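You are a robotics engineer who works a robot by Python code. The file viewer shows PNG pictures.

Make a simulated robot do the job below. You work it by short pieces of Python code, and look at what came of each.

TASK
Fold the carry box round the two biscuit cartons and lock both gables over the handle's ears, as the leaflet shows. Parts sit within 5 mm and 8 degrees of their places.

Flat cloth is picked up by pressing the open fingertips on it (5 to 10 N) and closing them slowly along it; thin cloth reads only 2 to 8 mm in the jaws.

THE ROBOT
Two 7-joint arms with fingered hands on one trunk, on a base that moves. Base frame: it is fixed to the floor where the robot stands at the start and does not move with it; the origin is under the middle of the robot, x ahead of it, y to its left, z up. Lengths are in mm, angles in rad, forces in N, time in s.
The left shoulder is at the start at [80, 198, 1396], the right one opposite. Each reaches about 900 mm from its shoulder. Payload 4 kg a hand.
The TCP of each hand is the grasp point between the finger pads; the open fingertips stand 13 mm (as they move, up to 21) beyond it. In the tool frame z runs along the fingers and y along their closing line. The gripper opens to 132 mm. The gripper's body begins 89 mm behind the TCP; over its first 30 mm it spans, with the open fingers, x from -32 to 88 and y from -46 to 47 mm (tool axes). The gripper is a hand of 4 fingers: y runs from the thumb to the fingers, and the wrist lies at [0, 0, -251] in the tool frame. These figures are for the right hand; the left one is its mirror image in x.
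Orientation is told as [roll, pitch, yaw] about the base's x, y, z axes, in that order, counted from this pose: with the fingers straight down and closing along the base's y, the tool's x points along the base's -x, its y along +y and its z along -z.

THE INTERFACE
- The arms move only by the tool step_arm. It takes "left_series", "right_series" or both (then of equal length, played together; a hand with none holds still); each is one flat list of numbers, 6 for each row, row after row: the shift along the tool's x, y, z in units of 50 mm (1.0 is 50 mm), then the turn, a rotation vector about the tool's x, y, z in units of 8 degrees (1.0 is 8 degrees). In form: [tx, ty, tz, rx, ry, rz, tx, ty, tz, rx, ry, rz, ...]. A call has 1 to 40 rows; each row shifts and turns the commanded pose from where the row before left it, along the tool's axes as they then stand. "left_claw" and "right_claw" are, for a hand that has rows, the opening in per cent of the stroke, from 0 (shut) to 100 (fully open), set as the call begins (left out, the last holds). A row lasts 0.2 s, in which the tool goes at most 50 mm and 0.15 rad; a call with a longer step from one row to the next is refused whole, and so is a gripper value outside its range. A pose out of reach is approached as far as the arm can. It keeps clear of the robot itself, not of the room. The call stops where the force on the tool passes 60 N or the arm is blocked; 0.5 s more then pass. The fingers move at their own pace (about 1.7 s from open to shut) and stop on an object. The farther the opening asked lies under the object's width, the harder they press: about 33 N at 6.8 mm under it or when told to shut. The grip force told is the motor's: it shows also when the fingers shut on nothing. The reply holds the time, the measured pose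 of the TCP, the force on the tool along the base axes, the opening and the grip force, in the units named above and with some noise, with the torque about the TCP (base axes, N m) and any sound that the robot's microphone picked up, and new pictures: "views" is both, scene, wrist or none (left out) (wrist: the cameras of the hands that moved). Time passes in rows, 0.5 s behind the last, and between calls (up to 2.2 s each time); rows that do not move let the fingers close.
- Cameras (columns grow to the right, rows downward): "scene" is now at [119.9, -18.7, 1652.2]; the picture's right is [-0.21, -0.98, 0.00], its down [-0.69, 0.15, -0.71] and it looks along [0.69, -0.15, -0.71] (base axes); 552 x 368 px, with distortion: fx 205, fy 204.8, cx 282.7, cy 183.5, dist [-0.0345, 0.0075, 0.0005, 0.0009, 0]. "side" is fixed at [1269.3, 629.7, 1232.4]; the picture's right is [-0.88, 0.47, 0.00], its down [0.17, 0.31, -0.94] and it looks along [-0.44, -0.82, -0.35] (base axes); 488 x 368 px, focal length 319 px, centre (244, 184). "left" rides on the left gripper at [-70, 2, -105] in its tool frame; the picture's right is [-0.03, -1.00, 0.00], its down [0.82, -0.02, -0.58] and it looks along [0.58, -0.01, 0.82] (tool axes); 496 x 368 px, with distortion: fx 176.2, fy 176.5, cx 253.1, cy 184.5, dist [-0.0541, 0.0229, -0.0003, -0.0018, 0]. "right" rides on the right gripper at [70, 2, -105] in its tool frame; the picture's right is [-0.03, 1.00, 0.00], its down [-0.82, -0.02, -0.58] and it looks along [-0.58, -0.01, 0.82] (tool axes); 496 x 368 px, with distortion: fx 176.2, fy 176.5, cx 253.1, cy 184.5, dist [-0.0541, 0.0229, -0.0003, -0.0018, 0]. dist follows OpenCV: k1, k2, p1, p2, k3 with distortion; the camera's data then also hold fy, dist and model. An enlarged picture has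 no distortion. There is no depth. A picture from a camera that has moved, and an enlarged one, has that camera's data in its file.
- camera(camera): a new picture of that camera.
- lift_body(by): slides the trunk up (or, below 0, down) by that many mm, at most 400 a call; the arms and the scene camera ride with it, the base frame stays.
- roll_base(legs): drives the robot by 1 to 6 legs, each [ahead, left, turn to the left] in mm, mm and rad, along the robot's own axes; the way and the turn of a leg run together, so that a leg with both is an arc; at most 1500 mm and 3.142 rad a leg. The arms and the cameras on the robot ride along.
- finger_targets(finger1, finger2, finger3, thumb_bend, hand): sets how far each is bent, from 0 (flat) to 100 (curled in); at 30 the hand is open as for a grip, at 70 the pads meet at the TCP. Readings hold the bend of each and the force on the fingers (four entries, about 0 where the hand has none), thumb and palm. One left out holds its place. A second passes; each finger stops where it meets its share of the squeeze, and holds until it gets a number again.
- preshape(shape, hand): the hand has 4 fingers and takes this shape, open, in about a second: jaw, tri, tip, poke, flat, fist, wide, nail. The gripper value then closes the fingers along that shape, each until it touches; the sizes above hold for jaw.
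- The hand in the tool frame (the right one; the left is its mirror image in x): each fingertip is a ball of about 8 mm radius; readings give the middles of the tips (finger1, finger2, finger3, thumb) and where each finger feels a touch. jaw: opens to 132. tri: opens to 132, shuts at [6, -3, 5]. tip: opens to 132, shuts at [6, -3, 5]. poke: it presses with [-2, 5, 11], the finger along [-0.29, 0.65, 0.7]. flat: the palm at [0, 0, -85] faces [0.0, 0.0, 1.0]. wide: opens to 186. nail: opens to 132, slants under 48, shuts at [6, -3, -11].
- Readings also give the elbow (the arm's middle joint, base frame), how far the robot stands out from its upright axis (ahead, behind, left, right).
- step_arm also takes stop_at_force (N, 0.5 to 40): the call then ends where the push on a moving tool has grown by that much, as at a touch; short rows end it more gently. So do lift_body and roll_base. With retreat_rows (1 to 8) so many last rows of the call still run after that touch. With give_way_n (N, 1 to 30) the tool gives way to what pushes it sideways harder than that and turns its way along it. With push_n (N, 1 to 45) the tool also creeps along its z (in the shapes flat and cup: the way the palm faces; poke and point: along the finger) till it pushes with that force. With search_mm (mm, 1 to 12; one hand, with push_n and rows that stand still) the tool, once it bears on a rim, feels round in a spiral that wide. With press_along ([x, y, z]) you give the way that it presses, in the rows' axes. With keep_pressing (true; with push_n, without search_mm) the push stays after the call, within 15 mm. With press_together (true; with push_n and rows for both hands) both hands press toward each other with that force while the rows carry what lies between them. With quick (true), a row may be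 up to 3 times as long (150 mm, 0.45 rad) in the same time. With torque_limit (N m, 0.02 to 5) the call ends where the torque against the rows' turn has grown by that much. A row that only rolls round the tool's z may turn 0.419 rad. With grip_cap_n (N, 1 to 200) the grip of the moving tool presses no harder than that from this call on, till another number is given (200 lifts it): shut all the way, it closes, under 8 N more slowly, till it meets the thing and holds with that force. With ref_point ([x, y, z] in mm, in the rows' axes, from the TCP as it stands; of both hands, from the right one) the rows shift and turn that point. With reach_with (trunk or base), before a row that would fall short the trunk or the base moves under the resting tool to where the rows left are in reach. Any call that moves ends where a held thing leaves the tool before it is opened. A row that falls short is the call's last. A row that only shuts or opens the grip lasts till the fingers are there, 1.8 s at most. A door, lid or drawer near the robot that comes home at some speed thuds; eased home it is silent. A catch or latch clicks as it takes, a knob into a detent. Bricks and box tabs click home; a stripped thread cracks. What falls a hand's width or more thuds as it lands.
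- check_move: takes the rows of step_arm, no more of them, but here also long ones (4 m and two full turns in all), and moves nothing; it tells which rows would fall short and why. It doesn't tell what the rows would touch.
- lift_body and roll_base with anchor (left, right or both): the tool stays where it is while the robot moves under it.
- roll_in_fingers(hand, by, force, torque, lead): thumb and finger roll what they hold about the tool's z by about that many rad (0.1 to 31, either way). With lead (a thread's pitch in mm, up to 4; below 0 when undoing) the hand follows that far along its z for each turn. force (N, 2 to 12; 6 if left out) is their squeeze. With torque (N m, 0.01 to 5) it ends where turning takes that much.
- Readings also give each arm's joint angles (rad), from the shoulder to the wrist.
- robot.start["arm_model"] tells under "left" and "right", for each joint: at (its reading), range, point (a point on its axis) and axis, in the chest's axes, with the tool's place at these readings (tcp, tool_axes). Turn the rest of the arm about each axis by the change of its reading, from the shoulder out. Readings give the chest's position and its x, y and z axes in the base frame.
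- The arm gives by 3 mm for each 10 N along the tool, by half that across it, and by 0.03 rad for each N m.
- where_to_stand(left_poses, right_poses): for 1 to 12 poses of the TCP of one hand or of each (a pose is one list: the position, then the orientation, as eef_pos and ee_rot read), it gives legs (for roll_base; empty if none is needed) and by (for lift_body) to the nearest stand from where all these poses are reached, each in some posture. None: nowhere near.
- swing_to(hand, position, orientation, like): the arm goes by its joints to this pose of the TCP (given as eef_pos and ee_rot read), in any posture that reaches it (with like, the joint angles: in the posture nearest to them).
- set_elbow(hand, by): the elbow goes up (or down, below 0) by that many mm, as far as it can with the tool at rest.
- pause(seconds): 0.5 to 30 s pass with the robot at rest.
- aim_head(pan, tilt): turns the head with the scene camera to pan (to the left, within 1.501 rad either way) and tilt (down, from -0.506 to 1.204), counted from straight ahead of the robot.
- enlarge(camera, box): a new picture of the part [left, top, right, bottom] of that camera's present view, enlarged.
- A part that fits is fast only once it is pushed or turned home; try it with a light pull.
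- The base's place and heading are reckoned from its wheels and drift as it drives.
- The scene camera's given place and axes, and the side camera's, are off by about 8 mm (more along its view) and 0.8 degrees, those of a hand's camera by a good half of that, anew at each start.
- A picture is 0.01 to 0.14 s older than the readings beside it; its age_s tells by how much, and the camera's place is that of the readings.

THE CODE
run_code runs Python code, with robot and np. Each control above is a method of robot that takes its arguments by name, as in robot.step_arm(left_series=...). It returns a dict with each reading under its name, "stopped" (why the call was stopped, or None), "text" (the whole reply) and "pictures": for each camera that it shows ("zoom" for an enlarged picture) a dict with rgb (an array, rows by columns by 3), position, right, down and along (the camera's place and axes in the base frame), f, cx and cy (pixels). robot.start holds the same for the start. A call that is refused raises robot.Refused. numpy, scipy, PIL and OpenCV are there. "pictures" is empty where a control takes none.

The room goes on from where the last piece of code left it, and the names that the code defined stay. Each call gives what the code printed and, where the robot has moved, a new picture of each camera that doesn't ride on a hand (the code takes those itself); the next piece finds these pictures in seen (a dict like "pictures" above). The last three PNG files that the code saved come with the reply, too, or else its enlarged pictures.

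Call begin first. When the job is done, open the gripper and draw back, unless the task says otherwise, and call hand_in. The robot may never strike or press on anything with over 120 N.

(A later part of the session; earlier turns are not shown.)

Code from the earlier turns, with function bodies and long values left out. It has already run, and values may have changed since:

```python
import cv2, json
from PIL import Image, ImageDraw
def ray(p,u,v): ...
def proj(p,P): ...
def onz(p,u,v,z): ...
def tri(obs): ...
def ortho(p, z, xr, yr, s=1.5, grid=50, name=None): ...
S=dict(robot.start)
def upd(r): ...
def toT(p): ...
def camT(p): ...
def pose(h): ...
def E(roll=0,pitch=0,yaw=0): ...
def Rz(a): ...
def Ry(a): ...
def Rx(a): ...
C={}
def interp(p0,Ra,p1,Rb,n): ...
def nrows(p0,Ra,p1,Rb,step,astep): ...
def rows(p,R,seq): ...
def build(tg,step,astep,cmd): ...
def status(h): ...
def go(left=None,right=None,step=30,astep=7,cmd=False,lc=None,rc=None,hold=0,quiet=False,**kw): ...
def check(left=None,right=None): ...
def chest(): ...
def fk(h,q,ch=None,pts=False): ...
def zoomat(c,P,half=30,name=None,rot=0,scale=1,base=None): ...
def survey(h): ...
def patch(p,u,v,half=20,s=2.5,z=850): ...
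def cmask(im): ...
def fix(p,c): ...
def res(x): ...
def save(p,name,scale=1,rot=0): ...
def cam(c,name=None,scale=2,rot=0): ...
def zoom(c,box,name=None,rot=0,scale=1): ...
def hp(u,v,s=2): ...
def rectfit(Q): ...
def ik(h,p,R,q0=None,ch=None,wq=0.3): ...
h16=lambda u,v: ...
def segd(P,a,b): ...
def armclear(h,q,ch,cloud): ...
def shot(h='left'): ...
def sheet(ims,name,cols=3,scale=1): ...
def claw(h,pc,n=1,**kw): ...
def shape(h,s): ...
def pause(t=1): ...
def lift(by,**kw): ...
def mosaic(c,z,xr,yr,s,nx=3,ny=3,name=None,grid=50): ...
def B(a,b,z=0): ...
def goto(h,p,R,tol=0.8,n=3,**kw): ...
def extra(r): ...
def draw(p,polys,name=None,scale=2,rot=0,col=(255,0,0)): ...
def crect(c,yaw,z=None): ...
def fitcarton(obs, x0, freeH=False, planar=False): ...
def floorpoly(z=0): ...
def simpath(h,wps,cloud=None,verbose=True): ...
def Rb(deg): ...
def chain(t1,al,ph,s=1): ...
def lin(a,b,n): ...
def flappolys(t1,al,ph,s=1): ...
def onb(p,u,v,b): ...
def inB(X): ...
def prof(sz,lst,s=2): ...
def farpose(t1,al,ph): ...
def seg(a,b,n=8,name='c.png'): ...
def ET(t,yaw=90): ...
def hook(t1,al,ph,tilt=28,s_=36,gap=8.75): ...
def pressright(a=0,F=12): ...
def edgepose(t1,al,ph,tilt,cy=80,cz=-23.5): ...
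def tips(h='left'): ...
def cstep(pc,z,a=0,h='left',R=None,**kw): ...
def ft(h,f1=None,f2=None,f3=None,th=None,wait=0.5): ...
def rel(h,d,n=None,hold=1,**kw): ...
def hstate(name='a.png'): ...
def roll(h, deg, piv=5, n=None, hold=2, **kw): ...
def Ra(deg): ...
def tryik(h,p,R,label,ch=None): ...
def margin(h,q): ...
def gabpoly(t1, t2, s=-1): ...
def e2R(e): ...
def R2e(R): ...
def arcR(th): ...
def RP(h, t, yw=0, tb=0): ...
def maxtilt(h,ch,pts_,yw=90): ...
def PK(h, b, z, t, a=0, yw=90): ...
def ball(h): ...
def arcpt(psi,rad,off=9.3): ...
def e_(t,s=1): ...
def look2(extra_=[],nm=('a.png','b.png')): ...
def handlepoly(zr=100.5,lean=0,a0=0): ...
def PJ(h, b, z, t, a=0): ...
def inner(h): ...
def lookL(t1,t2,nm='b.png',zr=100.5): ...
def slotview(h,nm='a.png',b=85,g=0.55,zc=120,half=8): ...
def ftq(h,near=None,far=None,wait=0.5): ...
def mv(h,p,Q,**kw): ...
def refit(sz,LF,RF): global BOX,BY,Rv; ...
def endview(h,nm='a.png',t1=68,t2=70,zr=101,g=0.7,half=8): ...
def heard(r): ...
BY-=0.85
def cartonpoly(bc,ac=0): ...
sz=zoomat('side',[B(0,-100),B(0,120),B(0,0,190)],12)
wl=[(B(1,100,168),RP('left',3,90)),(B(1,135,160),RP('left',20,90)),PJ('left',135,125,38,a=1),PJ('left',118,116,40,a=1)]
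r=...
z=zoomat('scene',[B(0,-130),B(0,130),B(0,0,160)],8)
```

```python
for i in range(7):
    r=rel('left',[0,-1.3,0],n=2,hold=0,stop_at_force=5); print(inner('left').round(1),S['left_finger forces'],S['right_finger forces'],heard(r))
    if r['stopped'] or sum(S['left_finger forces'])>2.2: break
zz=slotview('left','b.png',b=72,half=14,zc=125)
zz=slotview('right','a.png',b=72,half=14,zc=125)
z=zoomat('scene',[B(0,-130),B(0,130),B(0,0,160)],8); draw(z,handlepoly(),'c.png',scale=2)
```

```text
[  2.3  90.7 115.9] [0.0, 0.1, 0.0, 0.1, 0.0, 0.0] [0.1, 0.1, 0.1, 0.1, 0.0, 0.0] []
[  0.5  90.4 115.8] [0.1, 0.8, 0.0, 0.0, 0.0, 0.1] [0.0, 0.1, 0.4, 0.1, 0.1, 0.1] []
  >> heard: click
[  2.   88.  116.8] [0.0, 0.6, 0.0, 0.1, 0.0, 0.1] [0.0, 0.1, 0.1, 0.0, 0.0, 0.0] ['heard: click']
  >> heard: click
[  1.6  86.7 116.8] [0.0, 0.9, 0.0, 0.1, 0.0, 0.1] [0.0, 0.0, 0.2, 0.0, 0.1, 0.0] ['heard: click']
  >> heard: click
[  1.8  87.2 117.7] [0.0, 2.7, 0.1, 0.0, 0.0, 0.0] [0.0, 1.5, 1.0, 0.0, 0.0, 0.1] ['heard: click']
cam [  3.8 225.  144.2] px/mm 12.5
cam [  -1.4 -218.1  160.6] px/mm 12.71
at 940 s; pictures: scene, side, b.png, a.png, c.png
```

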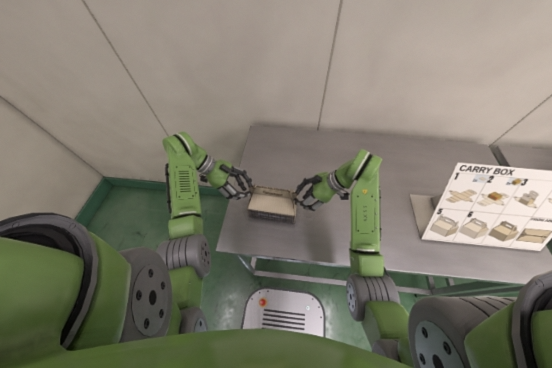

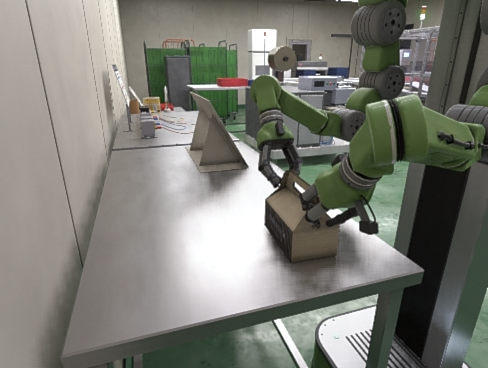

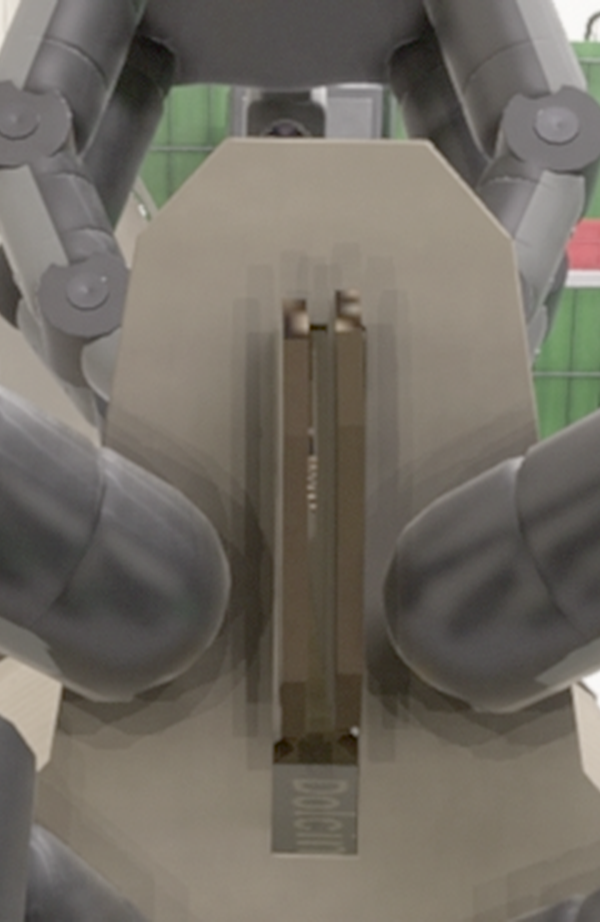

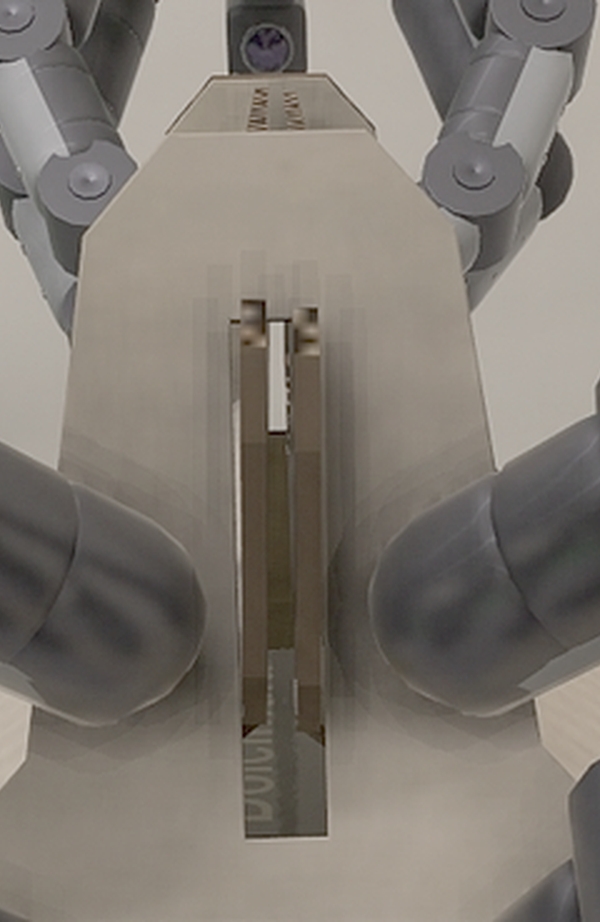

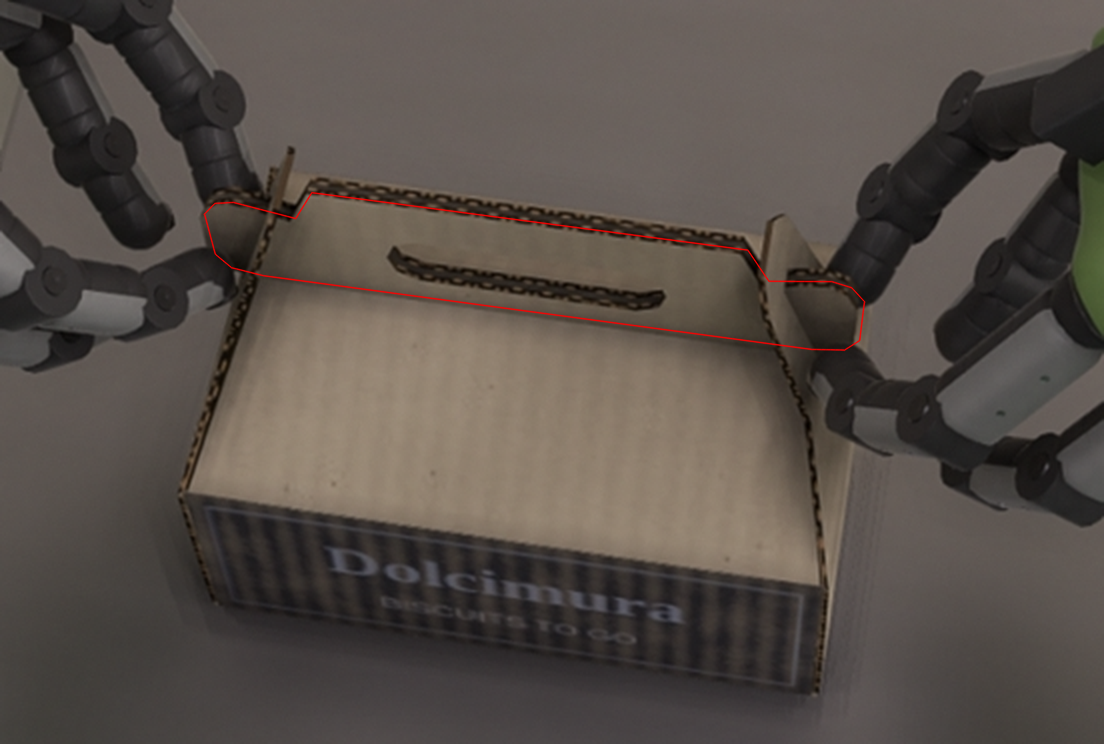

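```python
for i in range(2):
    r=pause(25); print(S['left_finger forces'],S['right_finger forces'])
def both(dl,dr,n,hold=1):
    a={}
    for h,d in (('left',dl),('right',dr)):
        _Q=pose(h)[1]; d=Rz(BY)@np.array(d,float); a[h+'_series']=[float(x) for x in list(_Q.T@d/n/50)+[0,0,0]]*n+[0.]*6*hold
    r=upd(robot.step_arm(**a)); extra(r); C.clear(); return r
r=both([0,6,0],[0,-6,0],12); r=both([0,30,0],[0,-30,0],10); pause(5)
zz=slotview('left','b.png',b=72,half=14,zc=125)
zz=slotview('right','a.png',b=72,half=14,zc=125)
z=zoomat('scene',[B(0,-130),B(0,130),B(0,0,160)],8); draw(z,handlepoly(),'c.png',scale=2)
```

```text
[0.0, 1.5, 0.6, 0.0, 0.0, 0.0] [0.1, 2.0, 0.0, 0.0, 0.0, 0.0]
[0.0, 0.8, 1.0, 0.1, 0.0, 0.0] [0.0, 1.7, 0.0, 0.1, 0.1, 0.0]
cam [  4.2 259.7 141.9] px/mm 11.54
cam [   0.5 -253.5  160. ] px/mm 11.67
at 1000 s; pictures: scene, side, b.png, a.png, c.png
```

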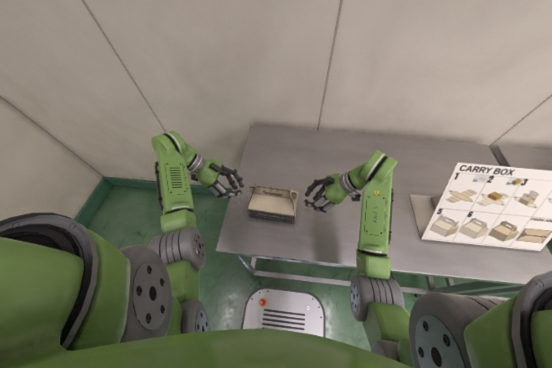

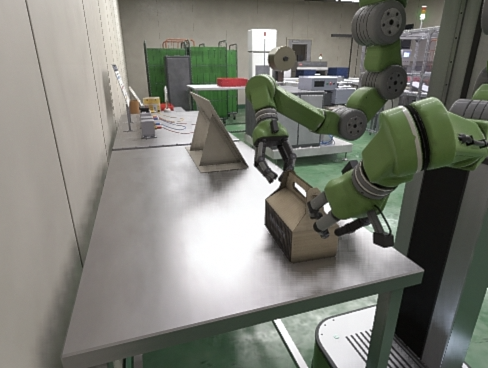

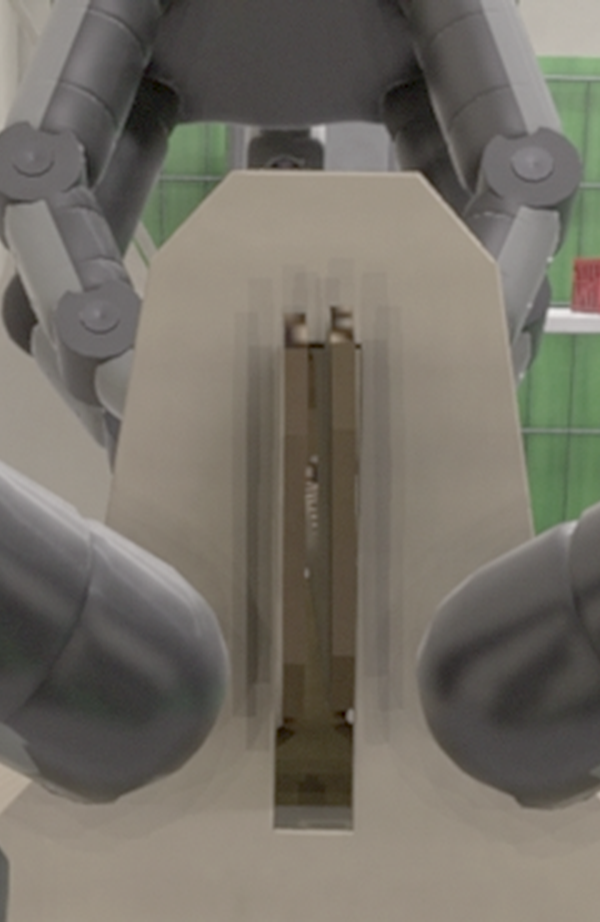

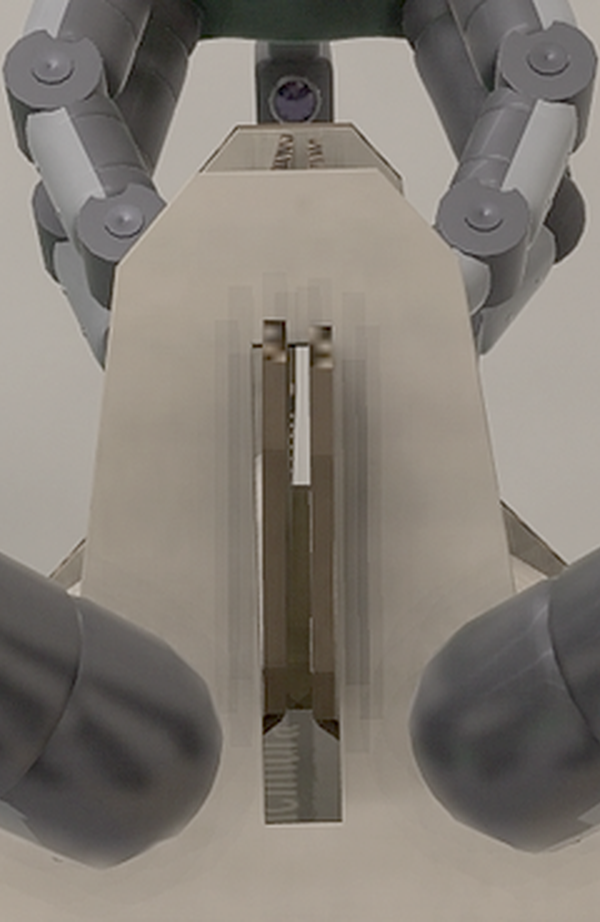

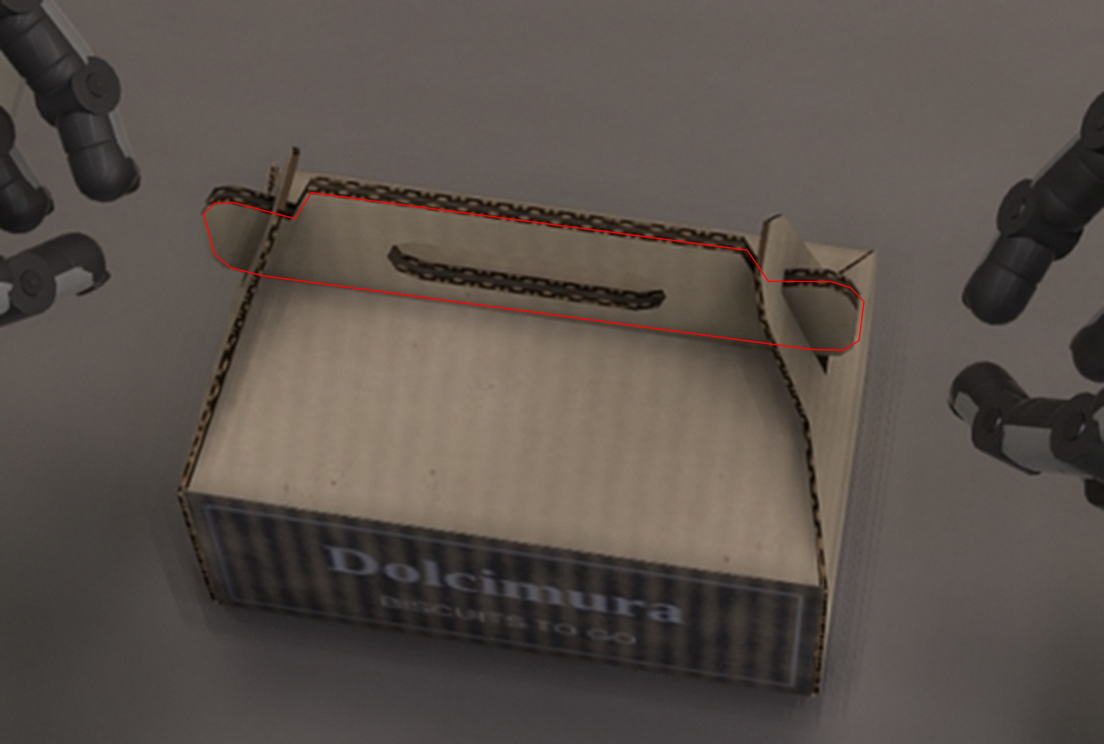

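```python
z_before=zoom('side',[235,150,375,275])
wl=[(B(0,200,135),RP('left',35,90)),(B(-20,270,150),RP('left',25,90))]
wr=[(B(0,-190,135),RP('right',27,90)),(B(-20,-250,145),RP('right',10,90))]
check(left=wl,right=wr)
r=go(left=wl,right=wr,step=15,hold=1)
r=upd(robot.step_arm(left_series=[0.]*54,right_series=[0.]*54,left_claw=100,right_claw=100)); extra(r)
zA=zoomat('scene',[B(0,-110),B(0,110),B(0,0,160)],8)
for i in range(2): r=pause(30); print(heard(r))
status('left'); status('right')
zB=zoomat('scene',[B(0,-110),B(0,110),B(0,0,160)],8)
print('mean abs change',np.abs(cv2.GaussianBlur(zA['rgb'].astype(np.float32),(5,5),0)-cv2.GaussianBlur(zB['rgb'].astype(np.float32),(5,5),0)).mean())
Image.fromarray(np.vstack([zA['rgb'],zB['rgb']])).resize((828,1116),Image.LANCZOS).save('a.png')
body=[[B(s_*52.35,b_*84.7,0),B(s_*52.35,b_*84.7,69.3),B(0,b_*71.7,101)] for s_ in(1,-1) for b_ in(1,-1)]
sz=zoomat('side',[B(0,-100),B(0,120),B(0,0,160)],10); save(sz,'b.png',2); draw(sz,[floorpoly()]+handlepoly(101.5)+gabpoly(90,111,1)+gabpoly(90,111,-1)+body,'c.png',scale=2)
```

```text
every row is in reach
left fingertips at the last pose, as now bent (base frame): [[890.0, 388.0, 990.0], [883.0, 356.0, 1005.0], [910.0, 350.0, 1005.0], [918.0, 382.0, 990.0]]
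right fingertips at the last pose, as now bent (base frame): [[765.0, -150.0, 989.0], [773.0, -115.0, 995.0], [801.0, -122.0, 995.0], [792.0, -157.0, 988.0]]
left: p=[ 821.   523.7 1003.6] rpy=[-0.1 24.9 87.2] F=[ 0.1 -0.2  0.5] w=11.7 g=0.1 ff=[0.1, 0.1, 0.1, 0.0, 0.1, 0.0] q=[ 0.61 -0.17  1.57  0.4   2.3   2.79 -1.75]
right: p=[794.7   4.1 996. ] rpy=[ -0.1 -10.   87. ] F=[-0.3 -0.9  0.4] w=10.9 g=0.1 ff=[0.0, 0.0, 0.0, 0.1, 0.0, 0.1] q=[ 0.06 -0.64  1.48  1.22  2.11  2.79 -1.14]
[]
[]
left: p=[ 820.8  523.6 1003.7] rpy=[-0.1 24.9 87.2] F=[ 0.7 -0.1  0.5] w=131.8 g=0.1 ff=[0.1, 0.1, 0.1, 0.1, 0.0, 0.1] q=[ 0.61 -0.17  1.57  0.4   2.3   2.79 -1.75]
right: p=[794.4   3.7 997.2] rpy=[ -0.1 -10.   87. ] F=[-0.5 -0.5  0.1] w=130.7 g=0.0 ff=[0.0, 0.0, 0.1, 0.1, 0.0, 0.0] q=[ 0.06 -0.64  1.48  1.22  2.11  2.79 -1.14]
mean abs change 0.35185784
at 1066 s; pictures: scene, side, a.png, b.png, c.png
```

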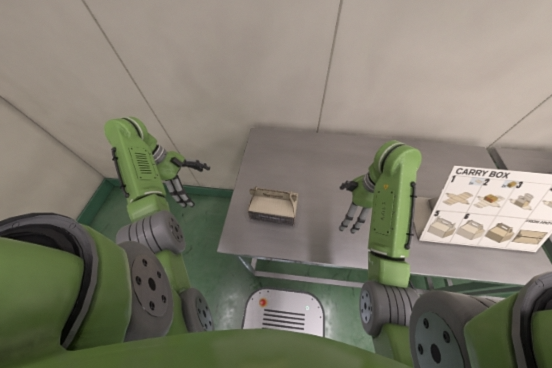

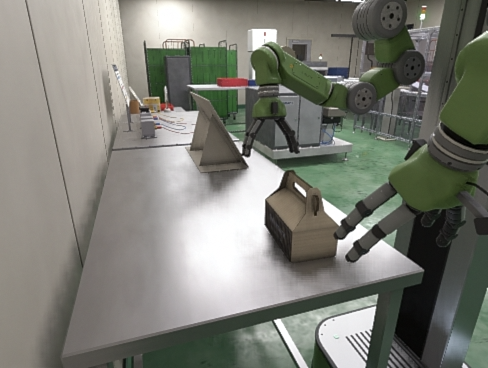

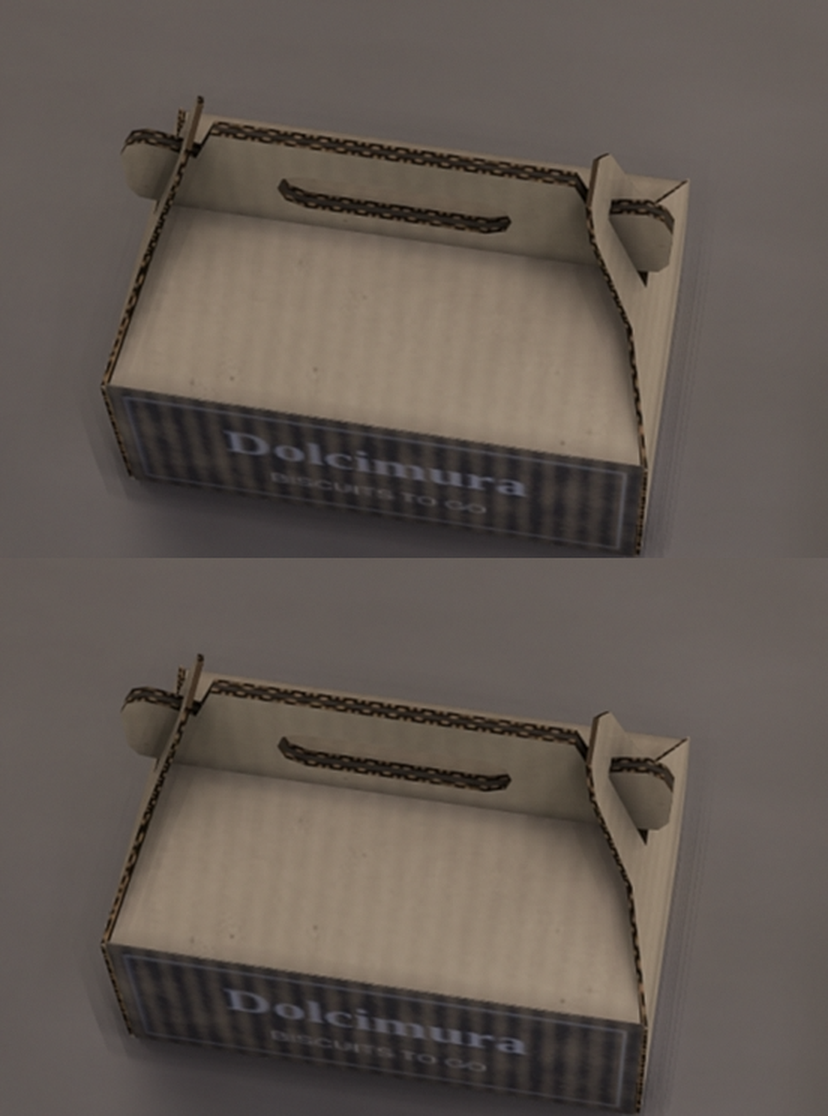

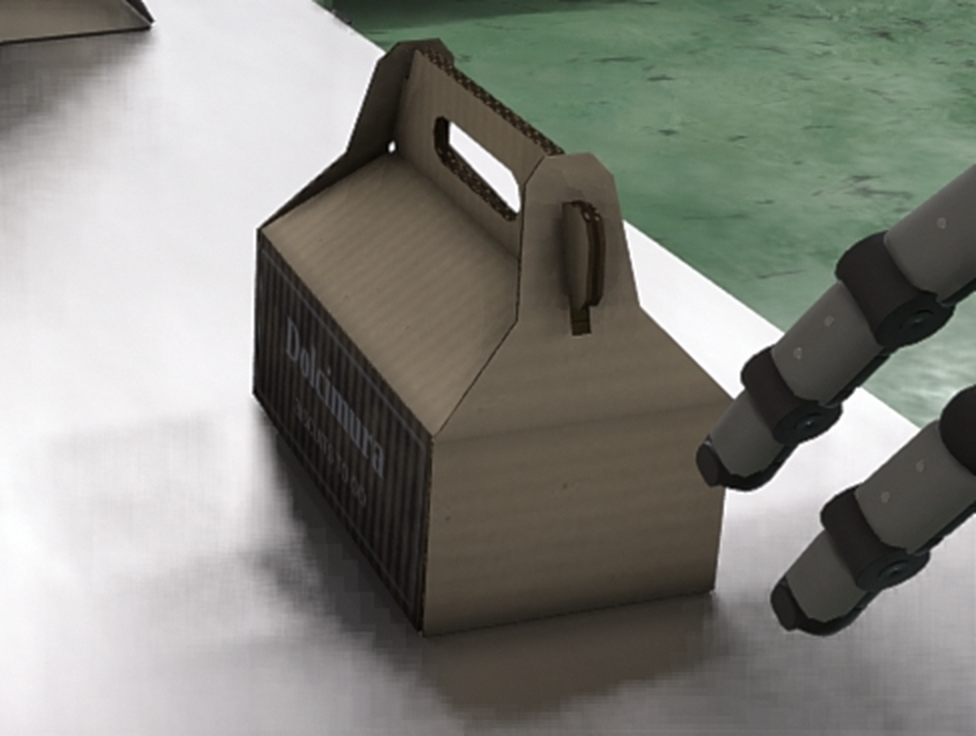

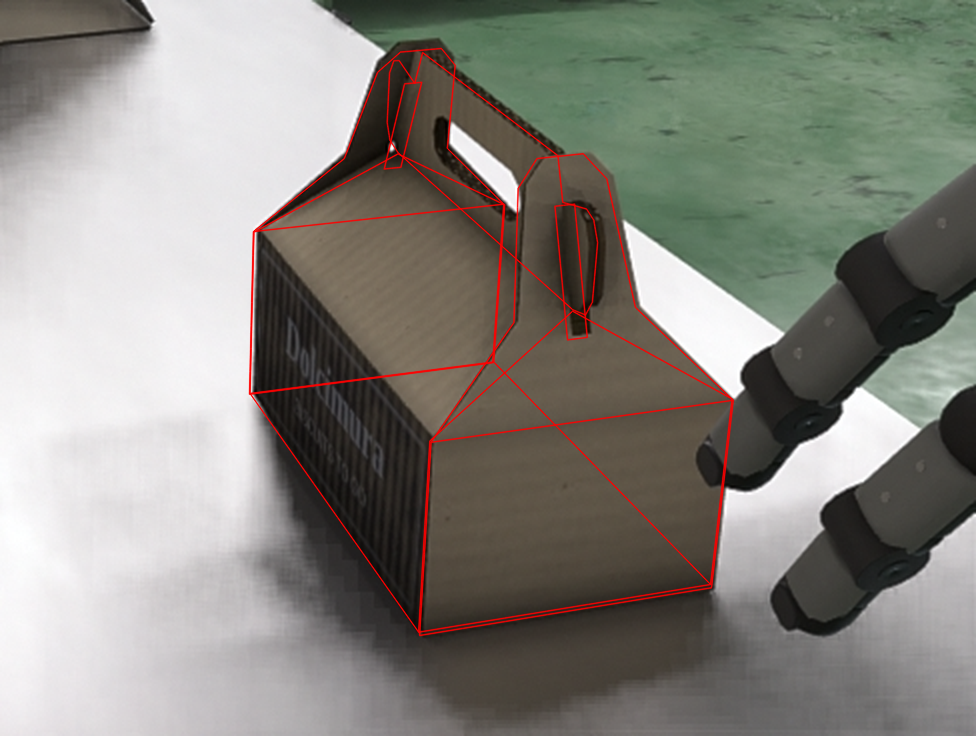

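Request:
hand_in()

```text
Handed in.
```

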